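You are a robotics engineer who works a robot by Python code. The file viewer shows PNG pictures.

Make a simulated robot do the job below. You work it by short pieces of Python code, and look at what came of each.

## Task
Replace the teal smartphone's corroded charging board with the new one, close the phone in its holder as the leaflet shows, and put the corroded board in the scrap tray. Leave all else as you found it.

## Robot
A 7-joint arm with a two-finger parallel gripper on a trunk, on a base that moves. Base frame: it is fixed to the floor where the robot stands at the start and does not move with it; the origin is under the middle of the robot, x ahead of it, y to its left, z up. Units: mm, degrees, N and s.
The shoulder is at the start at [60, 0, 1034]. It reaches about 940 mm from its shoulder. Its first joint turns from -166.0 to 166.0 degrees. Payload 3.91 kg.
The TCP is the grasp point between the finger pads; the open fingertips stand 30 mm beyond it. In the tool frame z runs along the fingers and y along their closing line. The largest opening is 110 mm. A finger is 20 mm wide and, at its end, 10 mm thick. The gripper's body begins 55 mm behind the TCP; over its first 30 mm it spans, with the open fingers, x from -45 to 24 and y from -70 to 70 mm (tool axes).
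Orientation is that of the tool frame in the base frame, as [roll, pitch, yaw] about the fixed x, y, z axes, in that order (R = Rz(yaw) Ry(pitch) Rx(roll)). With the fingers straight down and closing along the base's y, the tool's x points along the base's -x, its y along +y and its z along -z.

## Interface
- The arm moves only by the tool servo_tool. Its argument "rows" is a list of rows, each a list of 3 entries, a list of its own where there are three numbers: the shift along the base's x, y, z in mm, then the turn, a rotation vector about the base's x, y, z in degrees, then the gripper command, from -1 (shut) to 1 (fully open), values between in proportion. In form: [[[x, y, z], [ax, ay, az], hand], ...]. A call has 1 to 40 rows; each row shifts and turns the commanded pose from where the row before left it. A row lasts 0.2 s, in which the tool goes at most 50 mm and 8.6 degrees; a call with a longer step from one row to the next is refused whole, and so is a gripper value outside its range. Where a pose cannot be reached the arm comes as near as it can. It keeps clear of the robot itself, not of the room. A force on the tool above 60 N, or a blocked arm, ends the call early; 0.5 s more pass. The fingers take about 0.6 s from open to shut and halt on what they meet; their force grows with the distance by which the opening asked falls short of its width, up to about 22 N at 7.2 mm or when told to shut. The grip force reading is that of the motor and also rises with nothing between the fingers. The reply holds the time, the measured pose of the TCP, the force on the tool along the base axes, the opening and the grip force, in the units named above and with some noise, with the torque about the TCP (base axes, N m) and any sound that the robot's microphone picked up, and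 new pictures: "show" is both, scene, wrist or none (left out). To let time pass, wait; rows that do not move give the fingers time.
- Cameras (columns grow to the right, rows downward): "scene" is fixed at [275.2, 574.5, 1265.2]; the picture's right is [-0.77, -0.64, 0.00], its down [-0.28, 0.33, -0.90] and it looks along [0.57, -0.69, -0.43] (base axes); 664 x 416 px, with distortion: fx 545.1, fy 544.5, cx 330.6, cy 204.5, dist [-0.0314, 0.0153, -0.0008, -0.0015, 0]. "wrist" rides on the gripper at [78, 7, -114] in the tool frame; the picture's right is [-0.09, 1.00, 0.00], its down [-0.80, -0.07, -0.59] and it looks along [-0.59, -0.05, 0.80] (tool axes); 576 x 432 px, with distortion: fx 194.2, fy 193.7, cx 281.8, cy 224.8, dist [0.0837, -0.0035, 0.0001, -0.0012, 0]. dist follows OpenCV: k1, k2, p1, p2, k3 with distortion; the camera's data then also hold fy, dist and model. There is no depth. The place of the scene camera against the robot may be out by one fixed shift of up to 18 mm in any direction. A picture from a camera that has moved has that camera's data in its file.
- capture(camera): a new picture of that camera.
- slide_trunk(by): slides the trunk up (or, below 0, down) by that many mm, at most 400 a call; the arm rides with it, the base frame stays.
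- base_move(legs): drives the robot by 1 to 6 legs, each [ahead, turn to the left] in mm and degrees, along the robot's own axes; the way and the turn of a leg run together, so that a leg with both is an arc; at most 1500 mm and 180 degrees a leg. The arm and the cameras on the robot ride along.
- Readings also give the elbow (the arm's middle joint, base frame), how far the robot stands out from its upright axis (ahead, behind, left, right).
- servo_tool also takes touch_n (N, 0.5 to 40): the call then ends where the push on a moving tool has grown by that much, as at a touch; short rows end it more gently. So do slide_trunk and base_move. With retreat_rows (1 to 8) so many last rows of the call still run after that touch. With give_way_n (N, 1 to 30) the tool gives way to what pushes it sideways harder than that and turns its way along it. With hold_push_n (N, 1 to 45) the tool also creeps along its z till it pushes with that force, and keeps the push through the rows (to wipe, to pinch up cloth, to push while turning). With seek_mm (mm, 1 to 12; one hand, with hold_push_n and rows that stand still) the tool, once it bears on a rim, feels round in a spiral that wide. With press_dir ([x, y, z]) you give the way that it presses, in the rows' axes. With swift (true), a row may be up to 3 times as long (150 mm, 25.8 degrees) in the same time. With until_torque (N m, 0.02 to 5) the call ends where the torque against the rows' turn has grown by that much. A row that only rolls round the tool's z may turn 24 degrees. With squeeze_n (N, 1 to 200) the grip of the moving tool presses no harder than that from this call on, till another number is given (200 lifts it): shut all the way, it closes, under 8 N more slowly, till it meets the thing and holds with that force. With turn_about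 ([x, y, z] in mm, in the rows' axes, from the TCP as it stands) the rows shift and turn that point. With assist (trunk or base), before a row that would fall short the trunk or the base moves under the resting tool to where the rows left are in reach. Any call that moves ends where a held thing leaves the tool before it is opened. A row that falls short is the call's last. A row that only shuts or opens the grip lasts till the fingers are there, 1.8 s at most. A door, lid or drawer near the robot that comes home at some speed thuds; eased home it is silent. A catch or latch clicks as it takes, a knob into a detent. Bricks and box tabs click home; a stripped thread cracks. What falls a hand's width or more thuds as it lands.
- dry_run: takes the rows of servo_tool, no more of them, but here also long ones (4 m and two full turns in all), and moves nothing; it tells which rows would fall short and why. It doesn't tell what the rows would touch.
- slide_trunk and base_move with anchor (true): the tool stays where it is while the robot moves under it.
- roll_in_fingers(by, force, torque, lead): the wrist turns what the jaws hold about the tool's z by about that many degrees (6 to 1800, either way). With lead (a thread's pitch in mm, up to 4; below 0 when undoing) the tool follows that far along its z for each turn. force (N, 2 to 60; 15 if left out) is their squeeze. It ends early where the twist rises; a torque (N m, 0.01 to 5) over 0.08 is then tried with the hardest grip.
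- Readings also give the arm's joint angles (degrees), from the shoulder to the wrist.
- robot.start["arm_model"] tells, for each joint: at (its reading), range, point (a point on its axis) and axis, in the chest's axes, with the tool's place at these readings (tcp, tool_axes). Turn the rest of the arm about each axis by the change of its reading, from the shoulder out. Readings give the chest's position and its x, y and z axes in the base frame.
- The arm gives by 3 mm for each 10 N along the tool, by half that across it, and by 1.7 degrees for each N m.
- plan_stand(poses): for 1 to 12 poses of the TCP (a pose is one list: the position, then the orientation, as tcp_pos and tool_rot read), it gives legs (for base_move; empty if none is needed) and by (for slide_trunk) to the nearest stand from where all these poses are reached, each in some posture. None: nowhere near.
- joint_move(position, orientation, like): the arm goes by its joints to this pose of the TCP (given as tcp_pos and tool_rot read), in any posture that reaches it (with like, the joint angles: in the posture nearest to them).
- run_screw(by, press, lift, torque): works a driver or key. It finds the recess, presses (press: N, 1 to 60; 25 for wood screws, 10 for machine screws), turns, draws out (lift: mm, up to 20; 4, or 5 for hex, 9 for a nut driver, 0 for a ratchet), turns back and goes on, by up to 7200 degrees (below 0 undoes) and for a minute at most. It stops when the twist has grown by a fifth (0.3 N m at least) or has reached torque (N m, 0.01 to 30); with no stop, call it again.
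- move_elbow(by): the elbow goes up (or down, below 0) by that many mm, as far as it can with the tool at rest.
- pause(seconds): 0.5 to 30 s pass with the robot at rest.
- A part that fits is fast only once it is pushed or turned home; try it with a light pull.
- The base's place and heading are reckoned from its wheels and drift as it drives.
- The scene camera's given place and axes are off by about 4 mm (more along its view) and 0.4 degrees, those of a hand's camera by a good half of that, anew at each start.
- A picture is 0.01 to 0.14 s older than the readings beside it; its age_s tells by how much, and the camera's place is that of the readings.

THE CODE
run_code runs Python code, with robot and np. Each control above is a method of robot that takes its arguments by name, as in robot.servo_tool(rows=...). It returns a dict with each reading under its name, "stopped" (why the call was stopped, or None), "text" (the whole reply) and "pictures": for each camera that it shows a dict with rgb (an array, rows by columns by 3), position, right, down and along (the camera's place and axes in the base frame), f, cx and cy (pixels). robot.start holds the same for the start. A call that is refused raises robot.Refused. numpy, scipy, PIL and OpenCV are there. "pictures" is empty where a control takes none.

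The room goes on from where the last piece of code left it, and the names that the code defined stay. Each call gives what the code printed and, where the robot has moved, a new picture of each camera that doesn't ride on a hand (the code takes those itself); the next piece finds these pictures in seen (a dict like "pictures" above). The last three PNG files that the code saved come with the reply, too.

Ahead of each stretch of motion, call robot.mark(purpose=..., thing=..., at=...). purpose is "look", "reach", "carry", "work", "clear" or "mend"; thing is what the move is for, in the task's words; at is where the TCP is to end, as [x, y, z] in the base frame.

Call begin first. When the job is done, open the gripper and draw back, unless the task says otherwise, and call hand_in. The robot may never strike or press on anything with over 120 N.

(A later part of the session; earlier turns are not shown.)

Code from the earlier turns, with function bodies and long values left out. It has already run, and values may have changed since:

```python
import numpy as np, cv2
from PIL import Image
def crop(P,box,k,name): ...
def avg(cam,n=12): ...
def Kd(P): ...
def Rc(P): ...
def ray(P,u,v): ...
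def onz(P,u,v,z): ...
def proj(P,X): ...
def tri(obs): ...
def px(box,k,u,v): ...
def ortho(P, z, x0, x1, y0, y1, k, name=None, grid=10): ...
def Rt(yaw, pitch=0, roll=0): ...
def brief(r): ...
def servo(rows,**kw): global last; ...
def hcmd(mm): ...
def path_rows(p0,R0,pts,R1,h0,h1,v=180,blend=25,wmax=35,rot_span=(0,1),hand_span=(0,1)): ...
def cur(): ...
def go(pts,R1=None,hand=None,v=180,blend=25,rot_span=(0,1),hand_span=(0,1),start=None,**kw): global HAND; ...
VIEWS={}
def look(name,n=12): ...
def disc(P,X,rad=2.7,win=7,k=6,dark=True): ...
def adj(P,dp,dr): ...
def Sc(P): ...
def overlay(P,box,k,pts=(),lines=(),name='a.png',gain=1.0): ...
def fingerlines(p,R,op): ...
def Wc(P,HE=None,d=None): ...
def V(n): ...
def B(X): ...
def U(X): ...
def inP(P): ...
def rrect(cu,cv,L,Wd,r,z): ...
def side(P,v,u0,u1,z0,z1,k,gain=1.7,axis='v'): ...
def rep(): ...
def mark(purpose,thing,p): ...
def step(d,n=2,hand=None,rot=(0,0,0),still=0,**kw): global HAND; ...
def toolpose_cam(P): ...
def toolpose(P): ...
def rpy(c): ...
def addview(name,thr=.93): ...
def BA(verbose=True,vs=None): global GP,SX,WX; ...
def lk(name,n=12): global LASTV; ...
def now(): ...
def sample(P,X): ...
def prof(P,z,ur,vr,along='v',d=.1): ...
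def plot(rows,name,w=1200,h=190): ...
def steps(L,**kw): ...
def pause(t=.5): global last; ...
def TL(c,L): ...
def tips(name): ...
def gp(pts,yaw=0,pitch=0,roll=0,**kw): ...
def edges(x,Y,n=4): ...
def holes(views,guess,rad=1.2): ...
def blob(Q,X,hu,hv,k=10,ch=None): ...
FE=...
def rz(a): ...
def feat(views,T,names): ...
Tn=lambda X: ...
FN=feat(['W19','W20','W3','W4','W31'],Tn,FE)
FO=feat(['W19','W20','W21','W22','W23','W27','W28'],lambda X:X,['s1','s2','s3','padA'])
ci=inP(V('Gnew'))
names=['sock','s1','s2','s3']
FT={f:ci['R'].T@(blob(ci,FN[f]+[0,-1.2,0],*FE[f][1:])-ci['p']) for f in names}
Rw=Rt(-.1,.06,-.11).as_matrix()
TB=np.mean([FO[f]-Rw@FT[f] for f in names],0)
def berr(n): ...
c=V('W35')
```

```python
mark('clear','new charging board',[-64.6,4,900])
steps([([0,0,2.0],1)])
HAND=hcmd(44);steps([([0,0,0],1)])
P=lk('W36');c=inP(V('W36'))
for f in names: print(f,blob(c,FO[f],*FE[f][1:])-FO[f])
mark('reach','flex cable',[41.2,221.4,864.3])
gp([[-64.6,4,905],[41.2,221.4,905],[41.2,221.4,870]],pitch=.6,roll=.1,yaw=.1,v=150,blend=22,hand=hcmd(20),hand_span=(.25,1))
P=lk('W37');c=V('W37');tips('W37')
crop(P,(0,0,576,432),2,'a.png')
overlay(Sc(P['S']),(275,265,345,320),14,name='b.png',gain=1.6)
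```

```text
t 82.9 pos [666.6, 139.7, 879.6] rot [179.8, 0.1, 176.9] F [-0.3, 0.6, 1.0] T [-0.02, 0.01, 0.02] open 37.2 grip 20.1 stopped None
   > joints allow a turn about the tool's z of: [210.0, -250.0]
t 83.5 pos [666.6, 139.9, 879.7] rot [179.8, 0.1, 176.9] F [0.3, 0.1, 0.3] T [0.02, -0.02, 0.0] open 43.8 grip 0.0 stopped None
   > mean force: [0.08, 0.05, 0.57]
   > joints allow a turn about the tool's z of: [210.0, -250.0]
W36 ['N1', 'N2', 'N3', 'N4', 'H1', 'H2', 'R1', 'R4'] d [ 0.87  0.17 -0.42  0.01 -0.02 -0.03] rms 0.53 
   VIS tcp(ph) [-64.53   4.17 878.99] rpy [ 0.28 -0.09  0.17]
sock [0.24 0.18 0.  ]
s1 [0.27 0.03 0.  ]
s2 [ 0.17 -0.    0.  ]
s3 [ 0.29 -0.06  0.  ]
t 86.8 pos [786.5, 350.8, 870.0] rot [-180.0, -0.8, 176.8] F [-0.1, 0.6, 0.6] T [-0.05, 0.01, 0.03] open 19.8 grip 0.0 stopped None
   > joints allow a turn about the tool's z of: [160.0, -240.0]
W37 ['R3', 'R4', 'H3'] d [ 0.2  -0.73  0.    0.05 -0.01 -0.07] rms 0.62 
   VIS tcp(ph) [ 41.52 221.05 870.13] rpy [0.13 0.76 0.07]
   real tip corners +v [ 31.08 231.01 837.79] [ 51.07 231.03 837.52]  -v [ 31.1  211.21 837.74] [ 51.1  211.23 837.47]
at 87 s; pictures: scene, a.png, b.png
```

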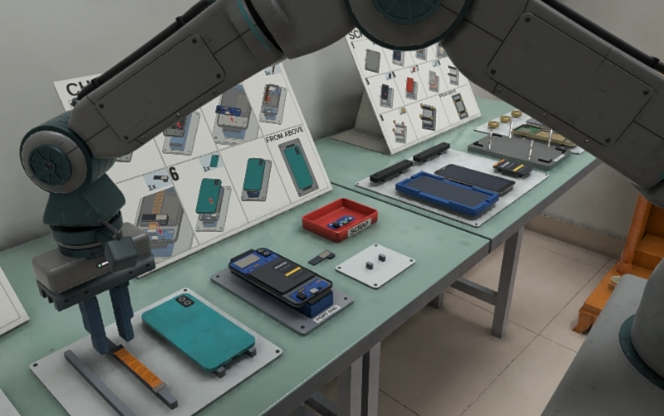

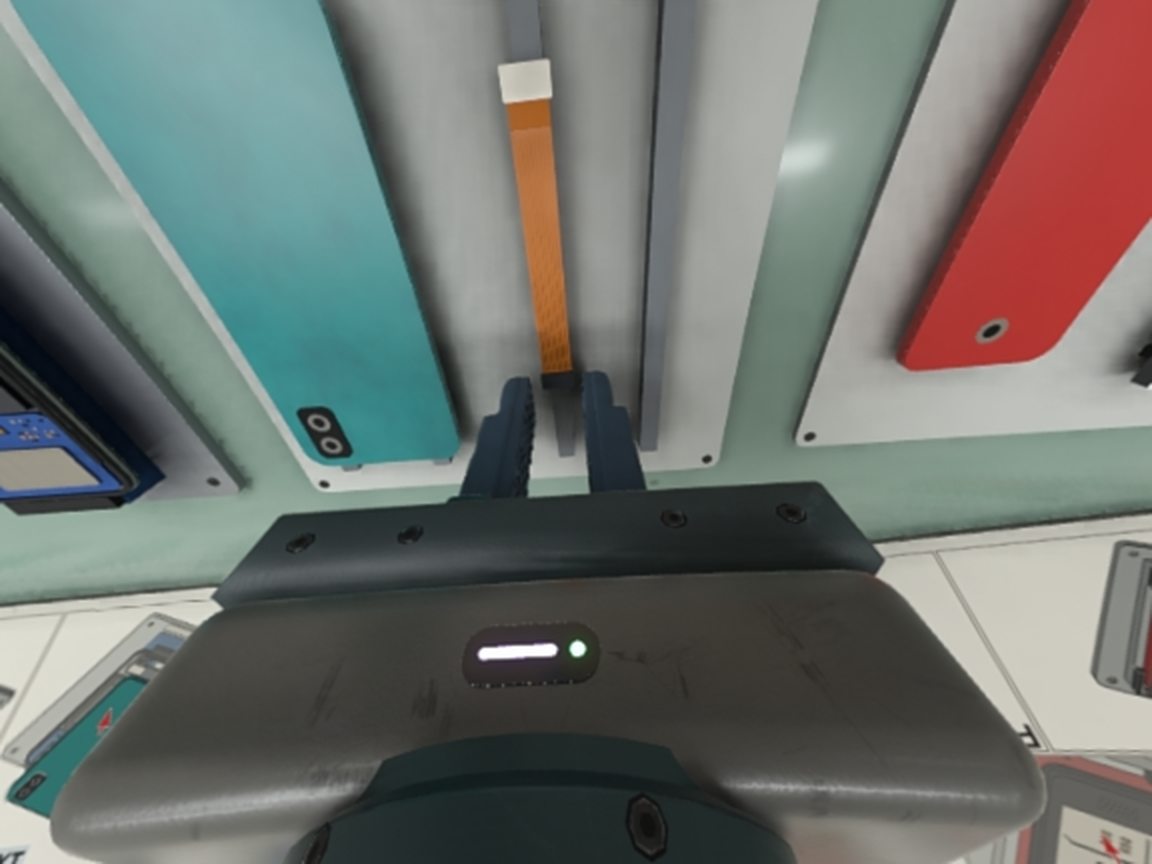

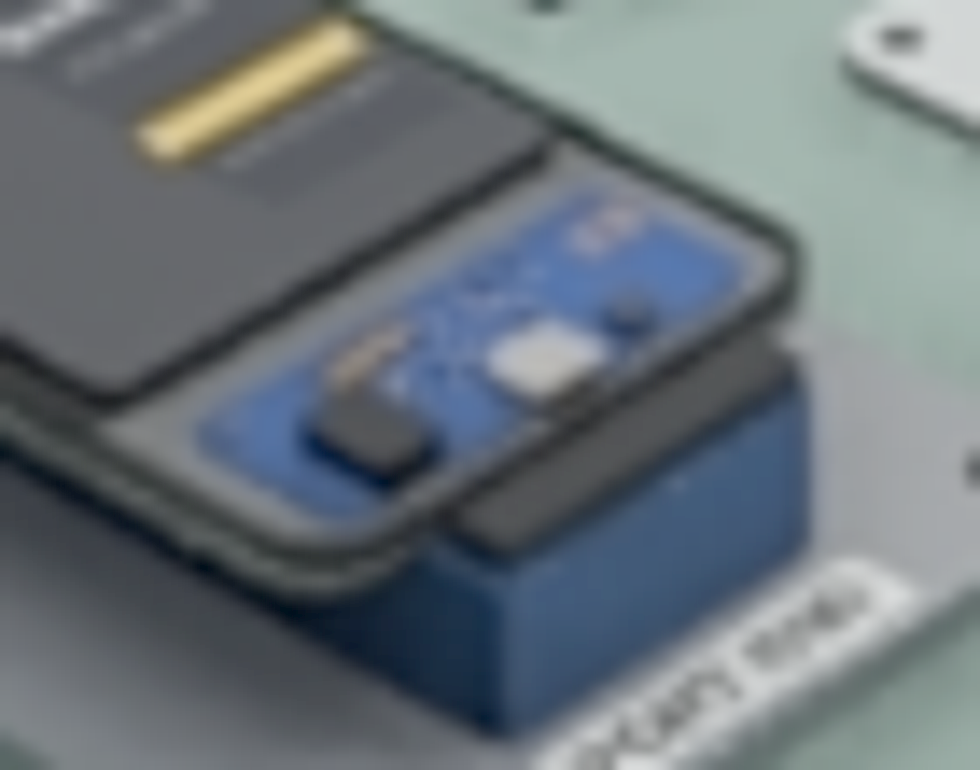

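```python
def orange(Y): return Y[...,0]-Y[...,2]
def cross(x,g,lo,hi):
    m=(lo+hi)/2;i=np.where(np.diff(np.sign(g-m))!=0)[0];return [float(x[j]+(m-g[j])/(g[j+1]-g[j])*(x[j+1]-x[j])) for j in i]
def flexm(Q,du,dv,dz):
    out=[]
    for ur in[(-38,-25),(-10,5),(15,27)]:
        x,Y=prof(Q,849+dz,(ur[0]+du,ur[1]+du),(dv-3,dv+19));g=orange(Y);cs=cross(x,g,np.median(np.r_[g[:15],g[-15:]]),np.median(g[80:140]));out+=[(cs[0]+cs[-1])/2-dv]
    x,Y=prof(Q,847.7+dz,(du-53,du-43),(dv+5,dv+11),'u');g=orange(Y);out+=[cross(x,g,g[:15].mean(),g[-15:].mean())[0]-du]
    x,Y=prof(Q,849+dz,(du+28,du+39),(dv+5,dv+11),'u');g=orange(Y);out+=[cross(x,g,g[:15].mean(),g[-15:].mean())[0]-du]
    return np.array(out)
print('v at low/mid/top, u of low end, u of top end')
print('seated wrist',flexm(V('W21'),0,0,0),flexm(V('W22'),0,0,0),flexm(V('Gflex'),0,0,0));print('seated scene',flexm(Sc(VIEWS['W19']['S']),0,0,0))
for n in['W25','W26','Pflex','W37']: print(n,'wrist',flexm(V(n),0,213.4,-17),'scene',flexm(Sc(VIEWS[n]['S']),0,213.4,-17))
print('free scene',flexm(Sc(VIEWS['W33']['S']),0,213.4,-17))
```

```text
v at low/mid/top, u of low end, u of top end
seated wrist [  8.13   8.08   8.09 -47.56  34.08] [  8.08   8.02   8.   -47.59  34.36] [  8.04   8.01   7.98 -47.54  34.29]
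seated scene [  8.09   8.12   8.23 -47.93  34.39]
W25 wrist [  7.13   7.36   7.56 -47.78  34.47] scene [  5.69   6.38   6.88 -45.4   34.81]
W26 wrist [  7.41   7.62   7.79 -47.89  34.19] scene [  6.38   6.83   7.22 -45.86  34.59]
Pflex wrist [  7.46   7.62   7.76 -47.75  34.25] scene [  6.94   7.21   7.34 -46.74  34.67]
W37 wrist [  7.43   7.62   7.83 -47.73  34.25] scene [  6.94   7.21   7.4  -46.73  34.64]
free scene [  6.93   7.25   7.52 -46.71  34.82]
at 87 s; pictures: none, as the robot has not moved
```

```python
steps([([-0.3,0.2,-3.8],3,(0,-.3,0)),([0,0,-1.9],3)],touch_n=1.5)
P=lk('W38');c=V('W38');tips('W38');print(flexm(c,0,213.4,-17))
```

```text
t 88.3 pos [785.4, 350.9, 863.6] rot [-180.0, -0.7, 176.8] F [1.2, 0.0, -0.4] T [0.05, 0.0, -0.04] open 19.8 grip 0.0 stopped None
   > joints allow a turn about the tool's z of: [160.0, -240.0]
W38 ['R3', 'R4', 'H3'] d [ 0.12 -0.43  0.48  0.03 -0.01 -0.09] rms 0.56 
   VIS tcp(ph) [ 41.48 221.47 863.88] rpy [0.13 0.73 0.04]
   real tip corners +v [ 31.07 231.43 831.53] [ 51.06 231.44 831.28]  -v [ 31.08 211.63 831.49] [ 51.08 211.65 831.24]
[  7.51   7.66   7.79 -47.63  34.08]
at 88 s; pictures: scene
```

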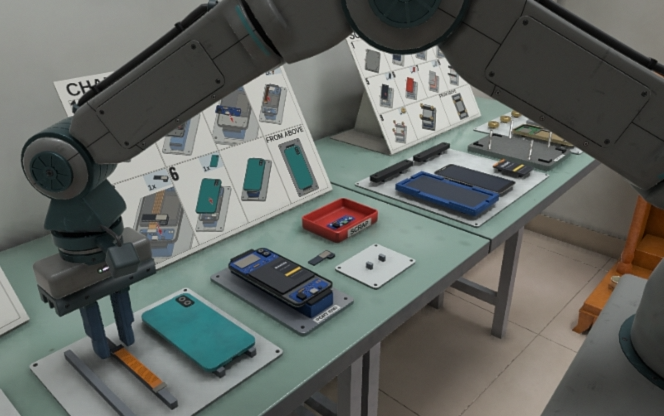

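```python
steps([([0,-0.2,0.7],1)])
P=lk('W39');c=V('W39');tips('W39');print(flexm(c,0,213.4,-17))
z=U(c['p'])[2]
if 864.1<z<864.75:
    HAND=-1
    steps([([0,0,0],1)],squeeze_n=6)
    steps([([0,0,0],1)],squeeze_n=200)
    P=lk('Gflex2');c=V('Gflex2');tips('Gflex2');print(flexm(c,0,213.4,-17),flexm(Sc(P['S']),0,213.4,-17))
    Image.fromarray(np.hstack([overlay(V(n),(220,0,320,230),4,name=None,gain=1.4) for n in('W26','Gflex2')])).save('a.png')
```

```text
t 88.5 pos [785.3, 350.9, 863.7] rot [-180.0, -0.7, 176.8] F [0.1, -0.2, -0.4] T [-0.02, -0.01, -0.02] open 19.8 grip 0.1 stopped None
   > joints allow a turn about the tool's z of: [160.0, -240.0]
W39 ['R3', 'R4', 'H3'] d [ 0.13 -0.41  0.46  0.03 -0.01 -0.09] rms 0.53 
   VIS tcp(ph) [ 41.4  221.48 863.97] rpy [0.13 0.73 0.04]
   real tip corners +v [ 30.98 231.45 831.62] [ 50.98 231.47 831.37]  -v [ 30.99 211.65 831.57] [ 50.99 211.67 831.32]
[  7.49   7.64   7.74 -47.62  34.1 ]
at 89 s; pictures: scene
```

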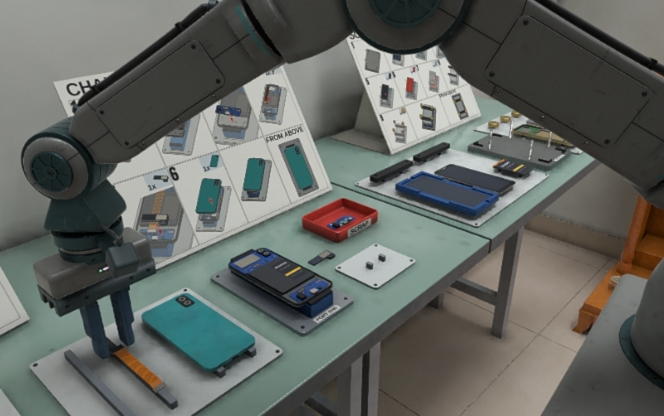

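```python
HAND=-1
steps([([0,0,0],1)],squeeze_n=6)
steps([([0,0,0],1)],squeeze_n=200)
P=lk('Gflex2');c=V('Gflex2');tips('Gflex2');print(flexm(c,0,213.4,-17),flexm(Sc(P['S']),0,213.4,-17))
Image.fromarray(np.hstack([overlay(V(n),(220,0,320,230),4,name=None,gain=1.4) for n in('W26','Gflex2')])).save('a.png')
```

```text
t 89.5 pos [785.4, 351.0, 864.4] rot [-179.9, -0.7, 176.7] F [0.2, -0.3, -0.9] T [-0.01, 0.0, 0.02] open 14.0 grip 6.3 stopped None
   > mean force: [0.04, -0.09, -0.25]
   > joints allow a turn about the tool's z of: [160.0, -240.0]
t 90.3 pos [785.1, 351.0, 864.1] rot [-179.9, -0.7, 176.7] F [0.1, -0.1, 0.4] T [0.0, -0.02, 0.0] open 13.5 grip 22.4 stopped None
   > mean force: [0.2, -0.05, 0.05]
   > joints allow a turn about the tool's z of: [160.0, -240.0]
Gflex2 ['R3', 'R4', 'H3'] d [ 0.63  0.02  0.16 -0.03 -0.01 -0.  ] rms 0.54 
   VIS tcp(ph) [ 41.4  221.64 864.43] rpy [-0.16  0.58  0.03]
   real tip corners +v [ 31.06 228.3  832.02] [ 51.06 228.31 831.81]  -v [ 31.07 214.8  832.05] [ 51.07 214.81 831.85]
[  7.88   7.95   7.98 -47.8   34.43] [  7.18   7.35   7.4  -46.49  34.83]
at 90 s; pictures: scene, a.png
```

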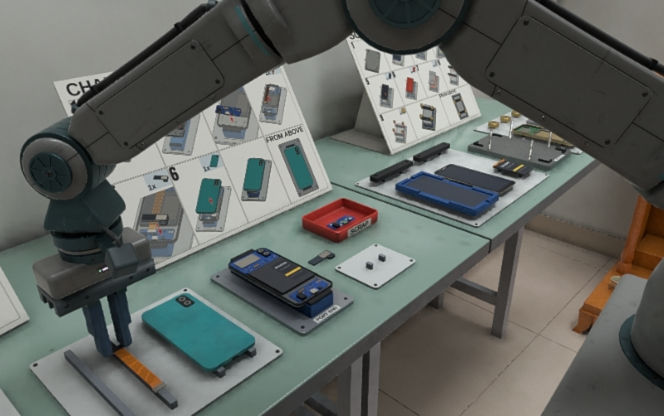

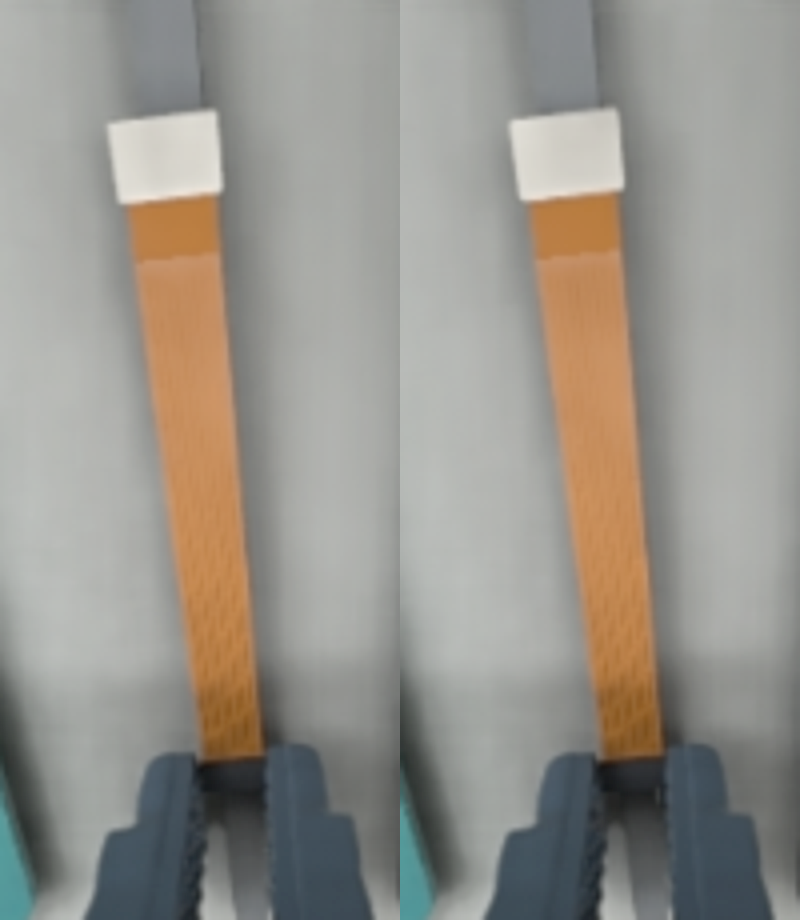

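```python
TF=np.array([41.45,8.2,881.4])
mark('carry','flex cable',TF)
gp([[41.4,221.6,902],[TF[0],TF[1],902],TF+[0,0,4.5]],pitch=.3,roll=0,yaw=-.12,v=130,blend=18)
steps([([0,0,0],1)])
def ferr(n):
    c=V(n);dz=U(c['p'])[2]-TF[2];w=flexm(c,0,0,dz)-[8.06,8.02,7.99,-47.56,34.32];s=flexm(Sc(VIEWS[n]['S']),0,0,dz)-[8.09,8.12,8.23,-47.93,34.39]
    print('   dz',round(dz,2),'wrist err (v low,mid,top,u low,top)',w,'scene',s);return w
P=lk('W40');c=V('W40');ferr('W40')
Image.fromarray(np.hstack([overlay(V(n),(190,0,330,230),4,name=None,gain=1.4) for n in('Gflex','W40')])).save('a.png')
overlay(Sc(P['S']),(220,225,345,310),9,name='b.png',gain=1.6)
```

```text
t 93.6 pos [772.0, 137.3, 886.8] rot [179.6, -0.1, 176.5] F [0.1, -0.5, -0.4] T [-0.01, -0.01, 0.01] open 13.5 grip 21.8 stopped None
   > joints allow a turn about the tool's z of: [200.0, -230.0]
t 93.9 pos [774.8, 136.6, 886.5] rot [179.6, -0.1, 176.5] F [0.5, -0.8, 0.0] T [0.0, 0.01, -0.01] open 13.5 grip 21.5 stopped None
   > mean force: [-0.13, 0.01, 0.05]
   > joints allow a turn about the tool's z of: [200.0, -230.0]
W40 ['N3', 'R3'] d [-0.77 -0.48  0.16  0.    0.   -0.05] rms 0.55 
   VIS tcp(ph) [ 41.04   7.91 886.58] rpy [ 0.41  0.09 -0.3 ]
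   dz 5.18 wrist err (v low,mid,top,u low,top) [ 0.27  0.16  0.07 -0.25  0.01] scene [ 0.05  0.01 -0.08  0.84  0.05]
at 94 s; pictures: scene, a.png, b.png
```

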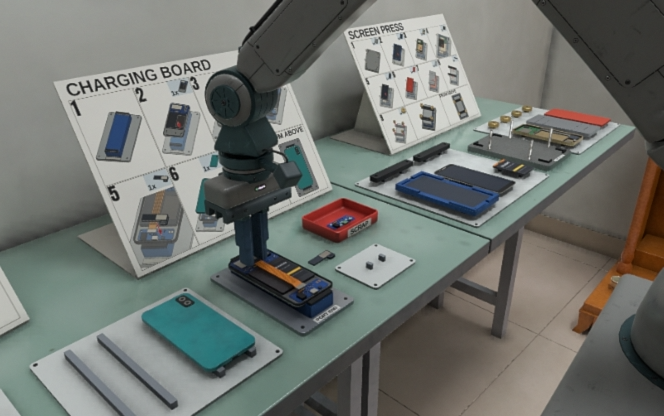

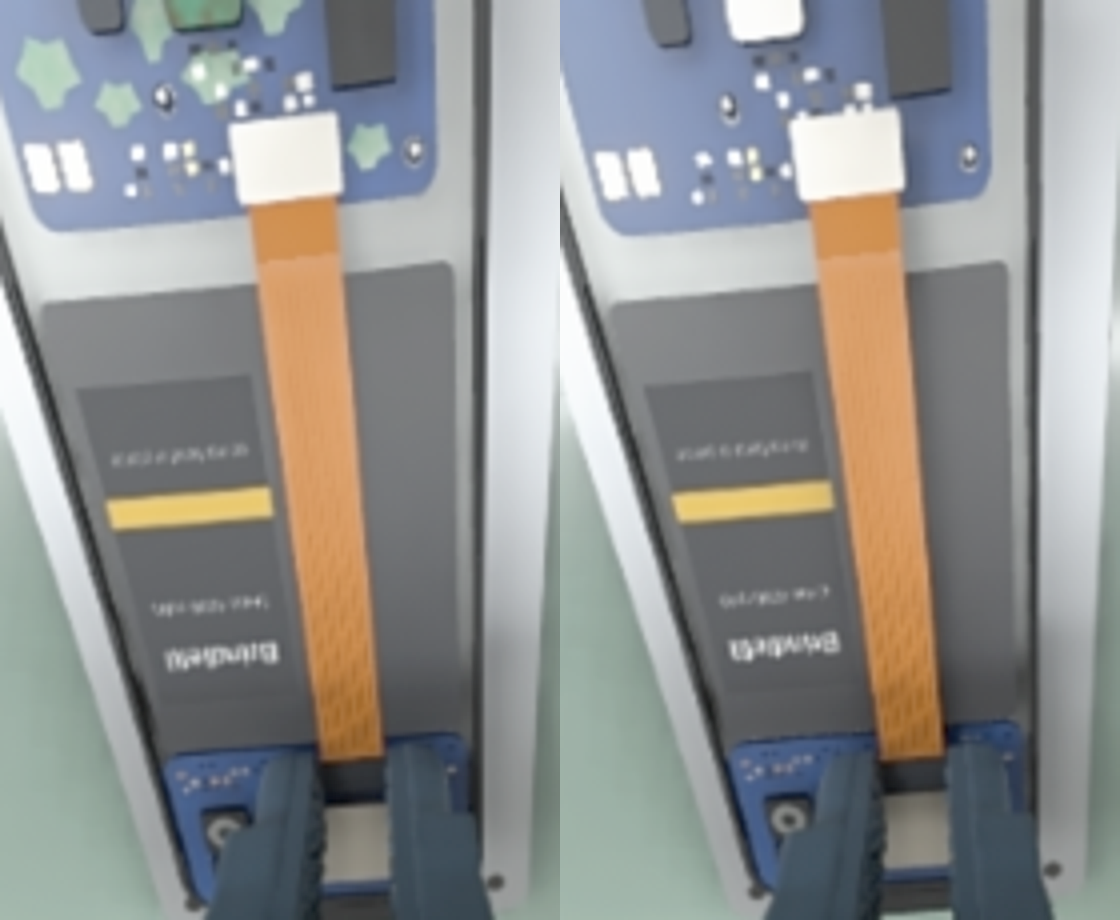

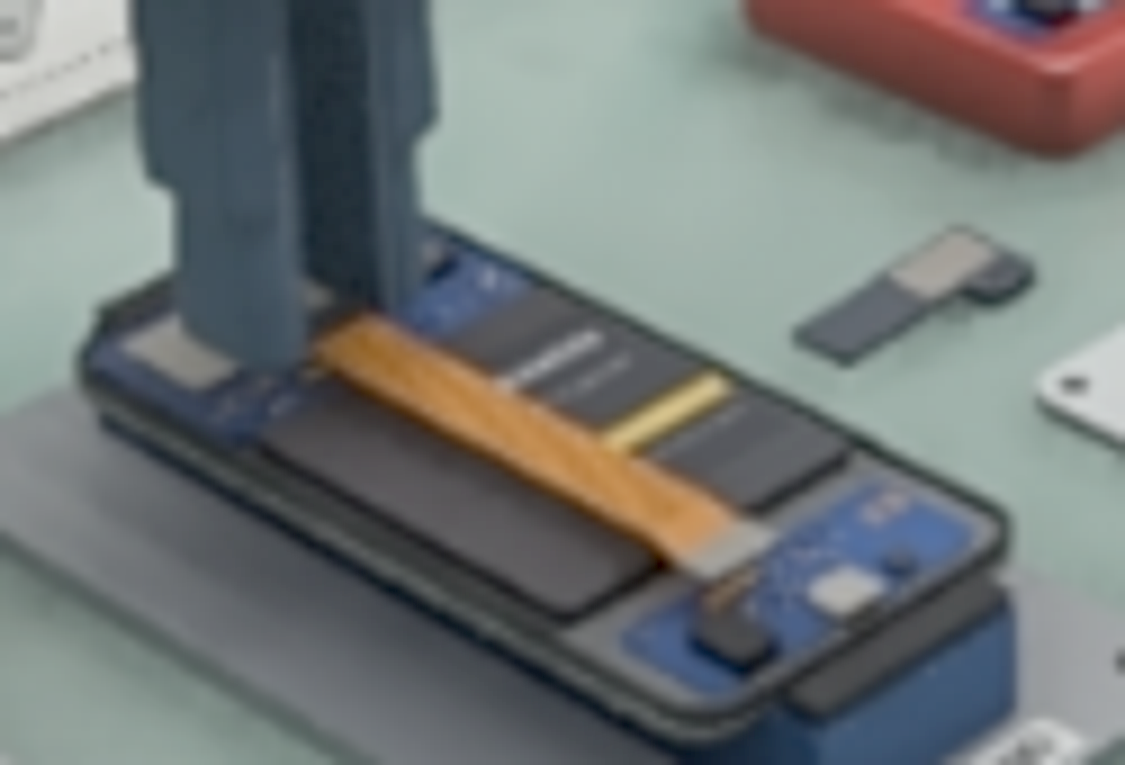

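```python
steps([([0.2,0,-3],3),([0,0,-3.6],6)],touch_n=2.5)
P=lk('W41');c=V('W41');ferr('W41');tips('W41')
Image.fromarray(np.hstack([overlay(V(n),(190,0,330,230),4,name=None,gain=1.4) for n in('Gflex','W41')])).save('a.png')
```

```text
t 96.1 pos [773.7, 137.0, 880.1] rot [179.6, -0.1, 176.5] F [-0.5, -0.5, 0.5] T [0.0, 0.03, 0.0] open 13.5 grip 22.2 stopped stopped in row 8: the force on the tool changed by as much as was asked; the commanded pose now lies on the row's line, as far along as the tool got
   > joints allow a turn about the tool's z of: [200.0, -230.0]
   > stopped in row 8: the force on the tool changed by as much as was asked; the commanded pose now lies on the row's line, as far along as the tool got
W41 ['N3', 'R3'] d [ 0.15 -0.5   0.32 -0.   -0.01 -0.03] rms 0.35 
   VIS tcp(ph) [ 41.05   7.47 881.08] rpy [ 0.38  0.17 -0.3 ]
   dz -0.32 wrist err (v low,mid,top,u low,top) [-0.24 -0.33 -0.42 -0.42  0.02] scene [-1.83 -1.7  -1.23  1.21 -0.04]
   real tip corners +v [ 30.99  14.49 848.65] [ 50.99  14.39 848.59]  -v [ 30.92   0.99 848.56] [ 50.92   0.89 848.5 ]
at 96 s; pictures: scene, a.png
```

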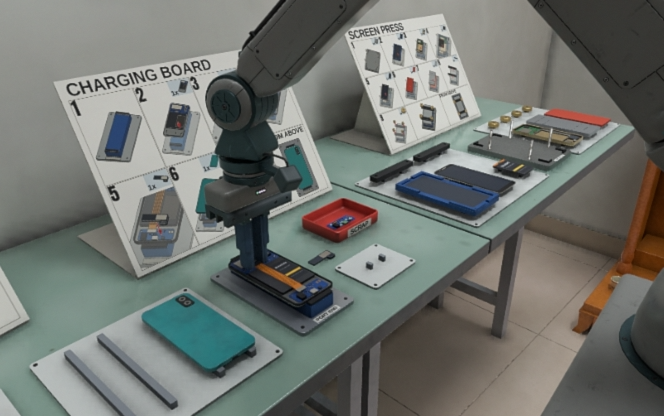

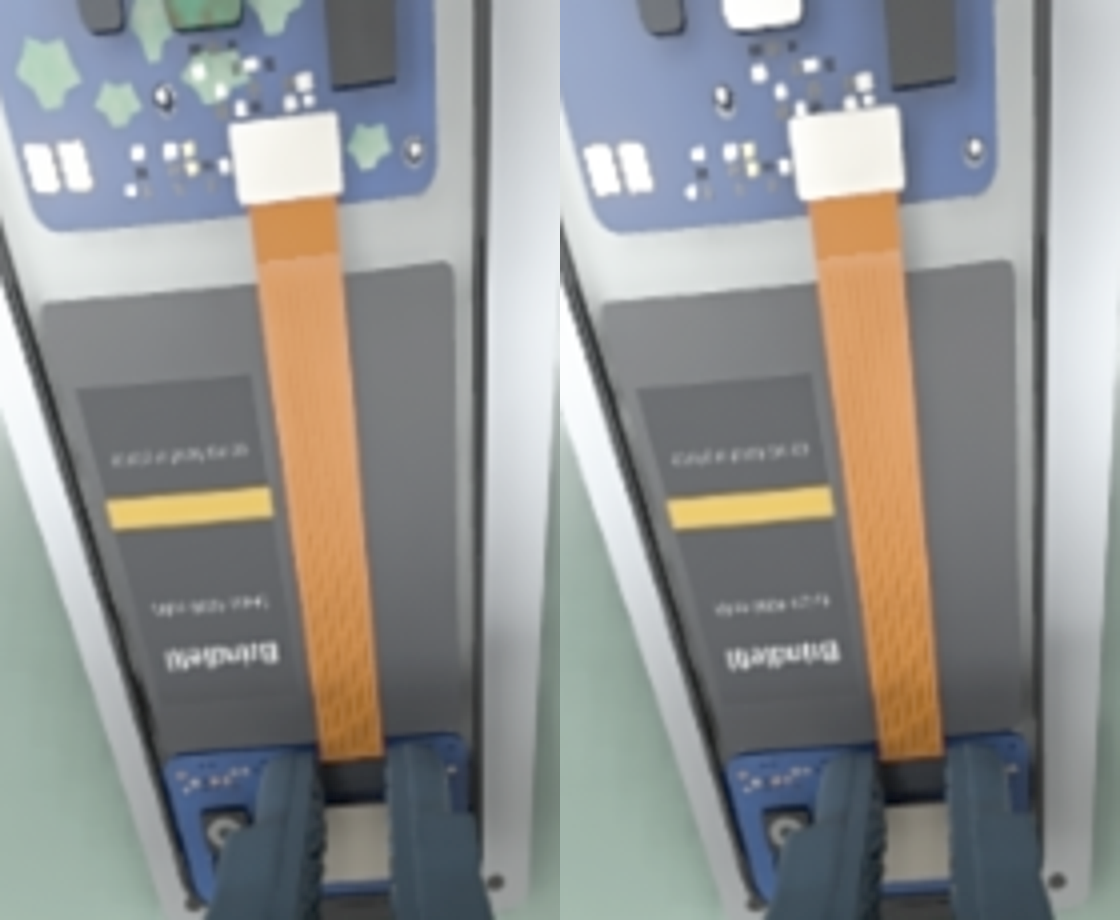

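```python
steps([([0.5,0.35,0.1],2),([0,0,0],2)])
P=lk('W42');c=V('W42');ferr('W42');tips('W42')
Image.fromarray(np.hstack([overlay(V(n),(190,0,330,110),4,name=None,gain=1.0) for n in('Gflex','W42')])).save('a.png')
Image.fromarray(np.vstack([overlay(Sc(VIEWS[n]['S']),(235,255,325,305),12,name=None,gain=1.6) for n in('Gflex','W42')])).save('b.png')
print(flexm(Sc(VIEWS['Gflex']['S']),0,0,0),flexm(Sc(VIEWS['W42']['S']),0,0,0))
```

```text
t 96.9 pos [773.8, 137.1, 880.1] rot [179.6, -0.1, 176.5] F [0.2, 0.0, 1.0] T [0.02, 0.03, 0.0] open 13.5 grip 22.1 stopped None
   > mean force: [0.23, 0.2, 0.39]
   > joints allow a turn about the tool's z of: [200.0, -230.0]
W42 ['N3', 'R3'] d [ 0.17 -0.51  0.34  0.   -0.01 -0.04] rms 0.39 
   VIS tcp(ph) [ 41.18   7.52 881.11] rpy [ 0.39  0.16 -0.31]
   dz -0.29 wrist err (v low,mid,top,u low,top) [-0.18 -0.27 -0.36 -0.28  0.14] scene [-1.83 -1.66 -1.24  1.3   0.07]
   real tip corners +v [ 31.13  14.54 848.68] [ 51.13  14.43 848.63]  -v [ 31.06   1.04 848.59] [ 51.06   0.94 848.54]
[  8.1    8.12   8.16 -47.74  34.24] [  6.56   6.77   7.28 -46.77  34.27]
at 97 s; pictures: scene, a.png, b.png
```

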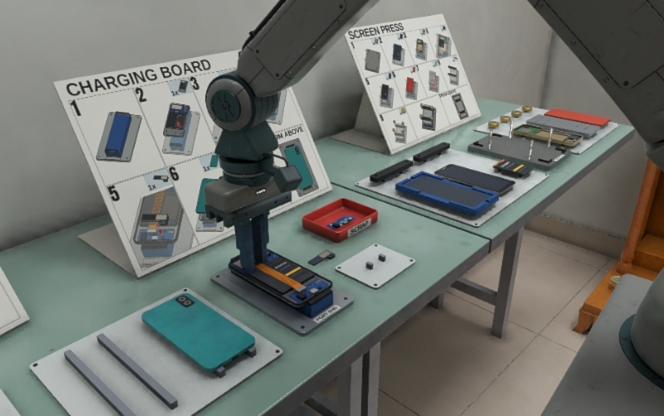

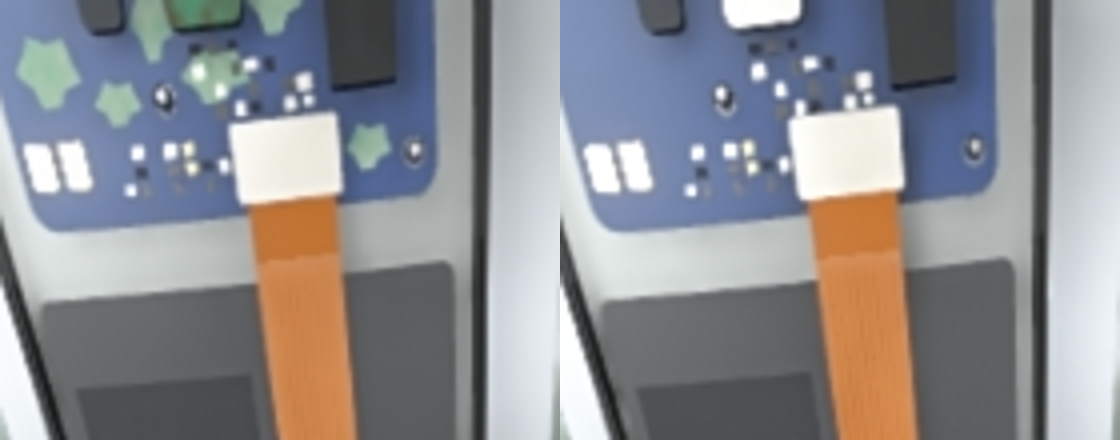

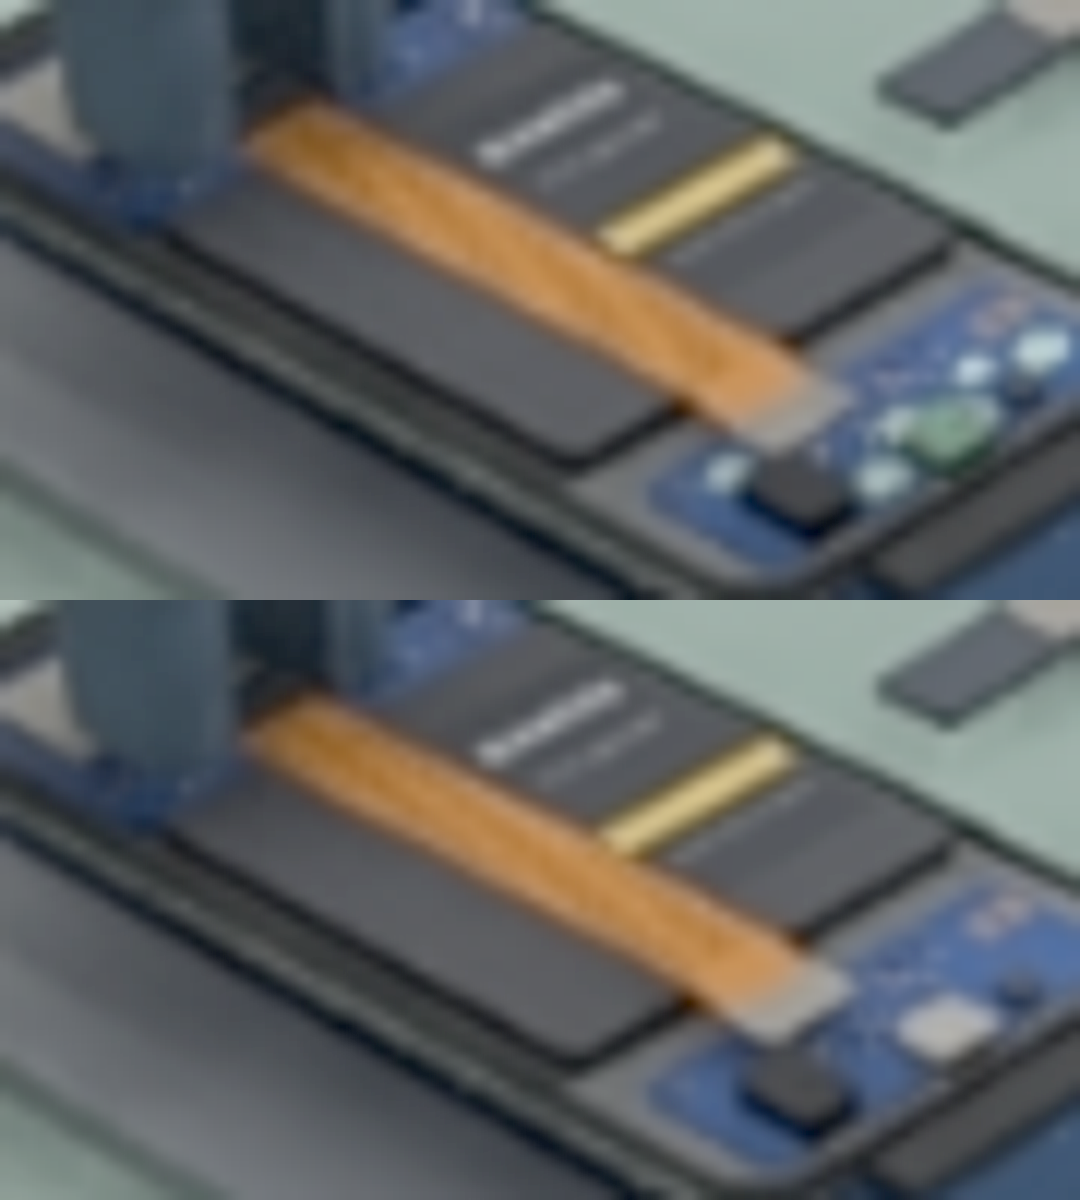

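```python
steps([([0.3,0.25,0],1),([0,0,0],2)])
P=lk('W43');c=V('W43');ferr('W43');tips('W43')
Image.fromarray(np.hstack([overlay(V(n),(190,0,330,110),4,name=None,gain=1.0) for n in('Gflex','W43')])).save('a.png')
print(flexm(Sc(VIEWS['Gflex']['S']),0,0,0),flexm(Sc(VIEWS['W43']['S']),0,0,0))
for n in ('Gflex','W43'): print(n,[blob(inP(V(n)),FO[f],*FE[f][1:])-FO[f] for f in('s1','s2','padA')])
```

```text
t 97.6 pos [773.4, 137.9, 880.2] rot [179.7, -0.1, 176.5] F [0.0, -0.4, 0.6] T [0.0, -0.02, 0.07] open 13.5 grip 21.6 stopped None
   > mean force: [-0.18, -0.52, 0.24]
   > joints allow a turn about the tool's z of: [200.0, -230.0]
W43 ['N3', 'R3'] d [ 0.15 -0.77  0.01 -0.01 -0.   -0.02] rms 0.43 
   VIS tcp(ph) [ 41.7    8.25 881.08] rpy [ 0.29  0.12 -0.26]
   dz -0.32 wrist err (v low,mid,top,u low,top) [0.44 0.36 0.29 0.26 0.62] scene [-1.39 -0.91 -0.84  1.67  0.84]
   real tip corners +v [ 31.66  15.21 848.64] [ 51.66  15.12 848.6 ]  -v [ 31.6    1.71 848.57] [ 51.6    1.62 848.53]
[  8.1    8.12   8.16 -47.74  34.24] [  7.01   7.55   7.72 -46.38  35.  ]
Gflex [array([0.08, 0.08, 0.  ]), array([-0.06,  0.03,  0.  ]), array([0.1 , 0.02, 0.  ])]
W43 [array([ 0.19, -0.17,  0.  ]), array([ 0.13, -0.06,  0.  ]), array([ 0.15, -0.1 ,  0.  ])]
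at 98 s; pictures: scene, a.png
```

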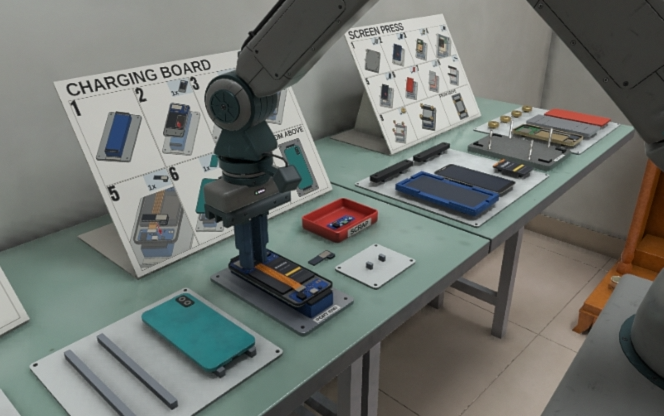

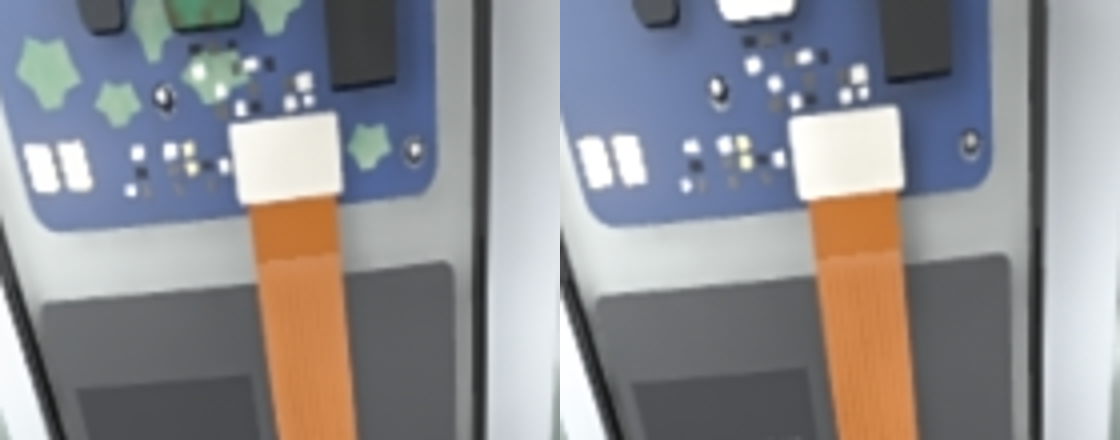

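```python
steps([([-0.3,-0.45,0],1),([0,0,0],3)])
P=lk('W44');c=V('W44');ferr('W44');tips('W44')
print(flexm(Sc(VIEWS['W44']['S']),0,0,0))
for n in ('W44',): print(n,[blob(inP(V(n)),FO[f],*FE[f][1:])-FO[f] for f in('s1','s2','padA')])
```

```text
t 98.5 pos [774.5, 137.7, 881.0] rot [179.6, -0.1, 176.5] F [0.1, 0.6, 0.7] T [0.04, 0.01, 0.05] open 13.5 grip 21.8 stopped None
   > mean force: [-0.24, -0.1, 0.0]
   > joints allow a turn about the tool's z of: [200.0, -230.0]
W44 ['N3', 'R3'] d [-0.3  -0.25  0.26 -0.02  0.02  0.04] rms 0.34 
   VIS tcp(ph) [ 41.57   8.1  881.98] rpy [ 0.39  0.06 -0.23]
   dz 0.58 wrist err (v low,mid,top,u low,top) [0.32 0.26 0.19 0.18 0.54] scene [-1.1  -0.77 -0.82  1.81  0.54]
   real tip corners +v [ 31.56  15.11 849.54] [ 51.56  15.03 849.52]  -v [ 31.51   1.62 849.45] [ 51.51   1.53 849.43]
[  6.39   6.74   6.8  -45.88  35.27]
W44 [array([ 0.11, -0.29,  0.  ]), array([ 0.12, -0.21,  0.  ]), array([ 0.15, -0.25,  0.  ])]
at 99 s; pictures: scene
```

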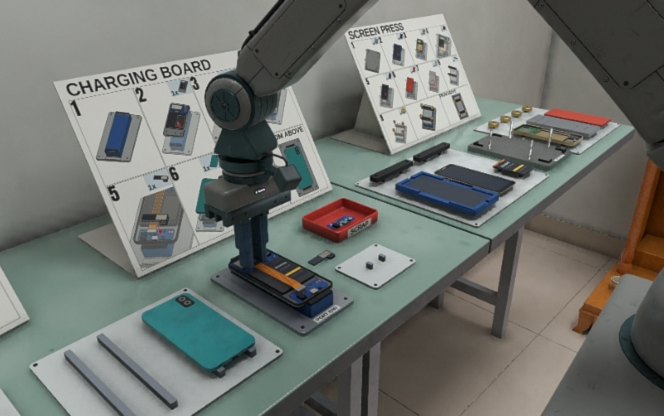

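```python
def refs(n):
    c=inP(V(n));return np.array([blob(c,(-12.7,-14.4,848.5),4,14.9)[:2],blob(c,(-50.6,25,848),1.3,1.3)[:2],blob(c,(-57.7,-7,848),1.3,1.3)[:2]])
R0=refs('Gflex');print(R0)
for n in('W42','W43','W44'):print(n,(refs(n)-R0).ravel())
steps([([-0.1,-0.3,-2.0],4)],touch_n=2.0)
P=lk('W45');c=V('W45');ferr('W45');tips('W45')
print(flexm(Sc(VIEWS['W45']['S']),0,0,0),(refs('W45')-R0).ravel())
for n in ('W45',): print(n,[blob(inP(V(n)),FO[f],*FE[f][1:])-FO[f] for f in('s1','s2','padA')])
```

```text
[[-12.84 -14.46]
 [-50.71  25.07]
 [-57.76  -6.92]]
W42 [-0.06 -0.17 -0.07 -0.15 -0.02 -0.19]
W43 [-0.09 -0.08  0.33 -0.16 -0.02 -0.07]
W44 [-0.15 -0.26 -0.21 -0.37 -0.06 -0.28]
t 100.0 pos [773.2, 137.5, 880.3] rot [179.7, -0.1, 176.5] F [0.2, -0.3, 0.8] T [0.03, 0.01, 0.03] open 13.5 grip 22.2 stopped stopped in row 4: the force on the tool changed by as much as was asked; the commanded pose now lies on the row's line, as far along as the tool got
   > joints allow a turn about the tool's z of: [200.0, -230.0]
   > stopped in row 4: the force on the tool changed by as much as was asked; the commanded pose now lies on the row's line, as far along as the tool got
W45 ['N3', 'R3'] d [ 0.08 -0.34  0.27 -0.   -0.   -0.02] rms 0.25 
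   VIS tcp(ph) [ 41.45   8.16 881.05] rpy [ 0.29  0.08 -0.29]
   dz -0.35 wrist err (v low,mid,top,u low,top) [0.38 0.29 0.21 0.03 0.41] scene [-1.52 -0.98 -0.95  1.64  0.55]
   real tip corners +v [ 31.44  15.13 848.6 ] [ 51.44  15.02 848.57]  -v [ 31.37   1.63 848.53] [ 51.37   1.52 848.5 ]
[  6.93   7.51   7.64 -46.41  34.71] [-0.12 -0.09 -0.16 -0.18 -0.02 -0.13]
W45 [array([ 0.16, -0.13,  0.  ]), array([ 0.08, -0.08,  0.  ]), array([ 0.17, -0.1 ,  0.  ])]
at 100 s; pictures: scene
```

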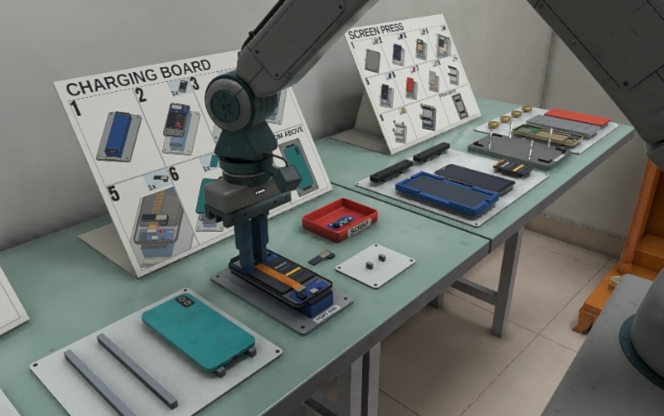

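```python
steps([([0,-0.35,0],1),([0,0,0],2)])
P=lk('W46');c=V('W46');ferr('W46');tips('W46')
print(flexm(Sc(VIEWS['W46']['S']),0,0,0),(refs('W46')-R0).ravel())
```

```text
t 100.7 pos [773.8, 137.5, 881.0] rot [179.6, -0.1, 176.5] F [0.8, 0.0, 0.2] T [0.0, -0.01, 0.0] open 13.5 grip 21.9 stopped None
   > mean force: [-0.11, 0.29, 0.32]
   > joints allow a turn about the tool's z of: [200.0, -230.0]
W46 ['N3', 'R3', 'H3'] d [-0.54 -0.75  0.24 -0.04  0.04 -0.04] rms 1.08 
   VIS tcp(ph) [ 41.45   7.03 881.02] rpy [ 0.36  0.15 -0.32]
   dz -0.38 wrist err (v low,mid,top,u low,top) [-0.67 -0.78 -0.86 -0.01  0.43] scene [-2.57 -2.36 -1.82  1.63  0.41]
   real tip corners +v [ 31.4   14.04 848.59] [ 51.4   13.93 848.53]  -v [ 31.33   0.54 848.5 ] [ 51.33   0.43 848.45]
[  5.91   6.16   6.81 -46.42  34.55] [-0.1  -0.14 -0.11 -0.09 -0.07 -0.11]
at 101 s; pictures: scene
```

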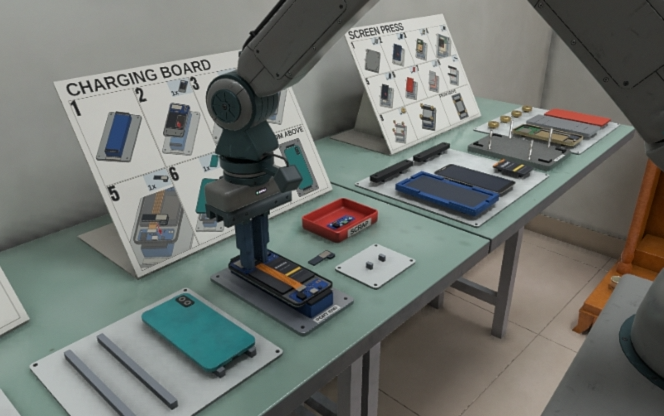

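```python
steps([([0,0.6,0],1),([0,0,0],2)])
P=lk('W47');c=V('W47');w=ferr('W47');print((refs('W47')-R0).ravel())
if -0.75<w[0]<0.3:
    mark('clear','flex cable',TF)
    HAND=hcmd(20);steps([([0,0,0],1)])
    P=lk('W48');c=V('W48');print(flexm(c,0,0,0)-[8.06,8.02,7.99,-47.56,34.32],flexm(Sc(P['S']),0,0,0)-[8.1,8.12,8.16,-47.74,34.24],(refs('W48')-R0).ravel())
    Image.fromarray(np.hstack([overlay(V(n),(190,0,330,230),4,name=None,gain=1.4) for n in('W22','W48')])).save('a.png')
```

```text
t 101.4 pos [774.2, 137.5, 880.0] rot [179.7, -0.1, 176.5] F [-0.4, -0.1, 1.0] T [-0.02, 0.01, 0.03] open 13.5 grip 22.3 stopped None
   > mean force: [-0.16, -0.21, 0.05]
   > joints allow a turn about the tool's z of: [200.0, -230.0]
W47 ['N3', 'R3'] d [0.11 0.46 0.16 0.   0.   0.03] rms 0.31 
   VIS tcp(ph) [ 41.47   8.46 881.13] rpy [ 0.31  0.13 -0.26]
   dz -0.27 wrist err (v low,mid,top,u low,top) [0.65 0.57 0.51 0.02 0.4 ] scene [-1.13 -0.81 -0.3   1.56  0.42]
[-0.05 -0.09 -0.11 -0.15 -0.   -0.11]
at 101 s; pictures: scene
```

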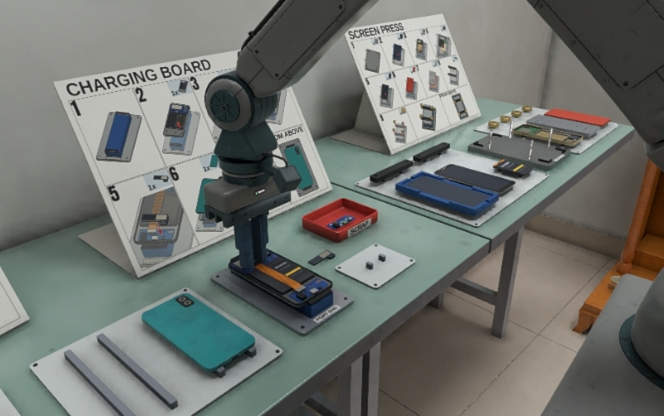

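```python
steps([([0,-0.28,0],1),([0,0,0],2)])
P=lk('W48');c=V('W48');w=ferr('W48');print((refs('W48')-R0).ravel())
if -0.8<w[0]<0.3:
    mark('clear','flex cable',TF)
    HAND=hcmd(20);steps([([0,0,0],1)])
    P=lk('W49');c=V('W49');print(flexm(c,0,0,0)-[8.06,8.02,7.99,-47.56,34.32],flexm(Sc(P['S']),0,0,0)-[8.1,8.12,8.16,-47.74,34.24],(refs('W49')-R0).ravel())
    Image.fromarray(np.hstack([overlay(V(n),(190,0,330,230),4,name=None,gain=1.4) for n in('W22','W49')])).save('a.png')
```

```text
t 102.1 pos [774.2, 137.5, 880.0] rot [179.7, -0.1, 176.5] F [0.1, -1.1, 0.6] T [0.02, 0.01, -0.03] open 13.5 grip 22.1 stopped None
   > mean force: [0.06, -0.21, 0.52]
   > joints allow a turn about the tool's z of: [200.0, -230.0]
W48 ['N3', 'R3'] d [ 0.13  0.49  0.15  0.   -0.    0.03] rms 0.31 
   VIS tcp(ph) [ 41.51   8.45 881.12] rpy [ 0.32  0.12 -0.28]
   dz -0.28 wrist err (v low,mid,top,u low,top) [0.66 0.58 0.52 0.05 0.43] scene [-1.18 -0.83 -0.38  1.64  0.36]
[-0.07 -0.07 -0.11 -0.14 -0.03 -0.08]
at 102 s; pictures: scene
```

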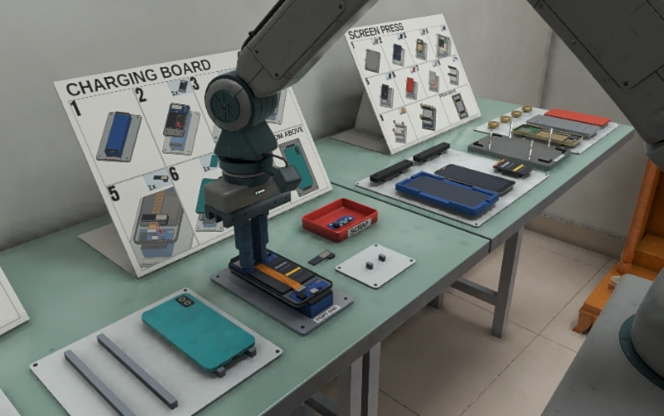

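```python
for i in range(3):
    pause(.5);n='W48_%d'%i
    P=lk(n);w=ferr(n)
    if w[0]<0.3: break
if -0.8<w[0]<0.3:
    mark('clear','flex cable',TF)
    HAND=hcmd(20);steps([([0,0,0],1)])
    P=lk('W49');c=V('W49');print(flexm(c,0,0,0)-[8.06,8.02,7.99,-47.56,34.32],flexm(Sc(P['S']),0,0,0)-[8.1,8.12,8.16,-47.74,34.24],(refs('W49')-R0).ravel())
    Image.fromarray(np.hstack([overlay(V(n),(190,0,330,230),4,name=None,gain=1.4) for n in('W22','W49')])).save('a.png')
```

```text
t 102.6 pos [774.2, 137.5, 880.0] rot [179.7, -0.1, 176.5] F [-0.4, -0.3, 1.1] T [0.01, 0.04, 0.03] open 13.5 grip 22.2 stopped None
   > mean force: [-0.4, -0.26, 0.45]
W48_0 ['N3', 'R3'] d [0.15 0.47 0.14 0.   0.   0.04] rms 0.33 
   VIS tcp(ph) [ 41.52   8.49 881.12] rpy [ 0.31  0.13 -0.26]
   dz -0.28 wrist err (v low,mid,top,u low,top) [0.67 0.6  0.54 0.07 0.44] scene [-1.18 -0.85 -0.31  1.65  0.43]
t 103.1 pos [774.2, 137.5, 880.0] rot [179.7, -0.1, 176.5] F [-0.5, -0.9, 0.5] T [-0.04, 0.02, 0.04] open 13.5 grip 21.7 stopped None
   > mean force: [-0.08, -0.33, 0.24]
W48_1 ['N3', 'R3'] d [0.15 0.48 0.15 0.   0.   0.03] rms 0.32 
   VIS tcp(ph) [ 41.52   8.49 881.12] rpy [ 0.31  0.12 -0.26]
   dz -0.28 wrist err (v low,mid,top,u low,top) [0.67 0.61 0.55 0.07 0.43] scene [-1.13 -0.83 -0.29  1.64  0.45]
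t 103.6 pos [774.2, 137.5, 880.0] rot [179.7, -0.1, 176.5] F [-0.2, -0.3, 0.3] T [-0.01, 0.04, 0.02] open 13.5 grip 22.3 stopped None
   > mean force: [-1.01, -0.61, 0.38]
W48_2 ['N3', 'R3'] d [0.12 0.48 0.15 0.   0.   0.03] rms 0.31 
   VIS tcp(ph) [ 41.5    8.49 881.12] rpy [ 0.31  0.13 -0.27]
   dz -0.28 wrist err (v low,mid,top,u low,top) [0.67 0.6  0.55 0.05 0.42] scene [-1.09 -0.8  -0.24  1.6   0.39]
at 104 s; pictures: scene
```

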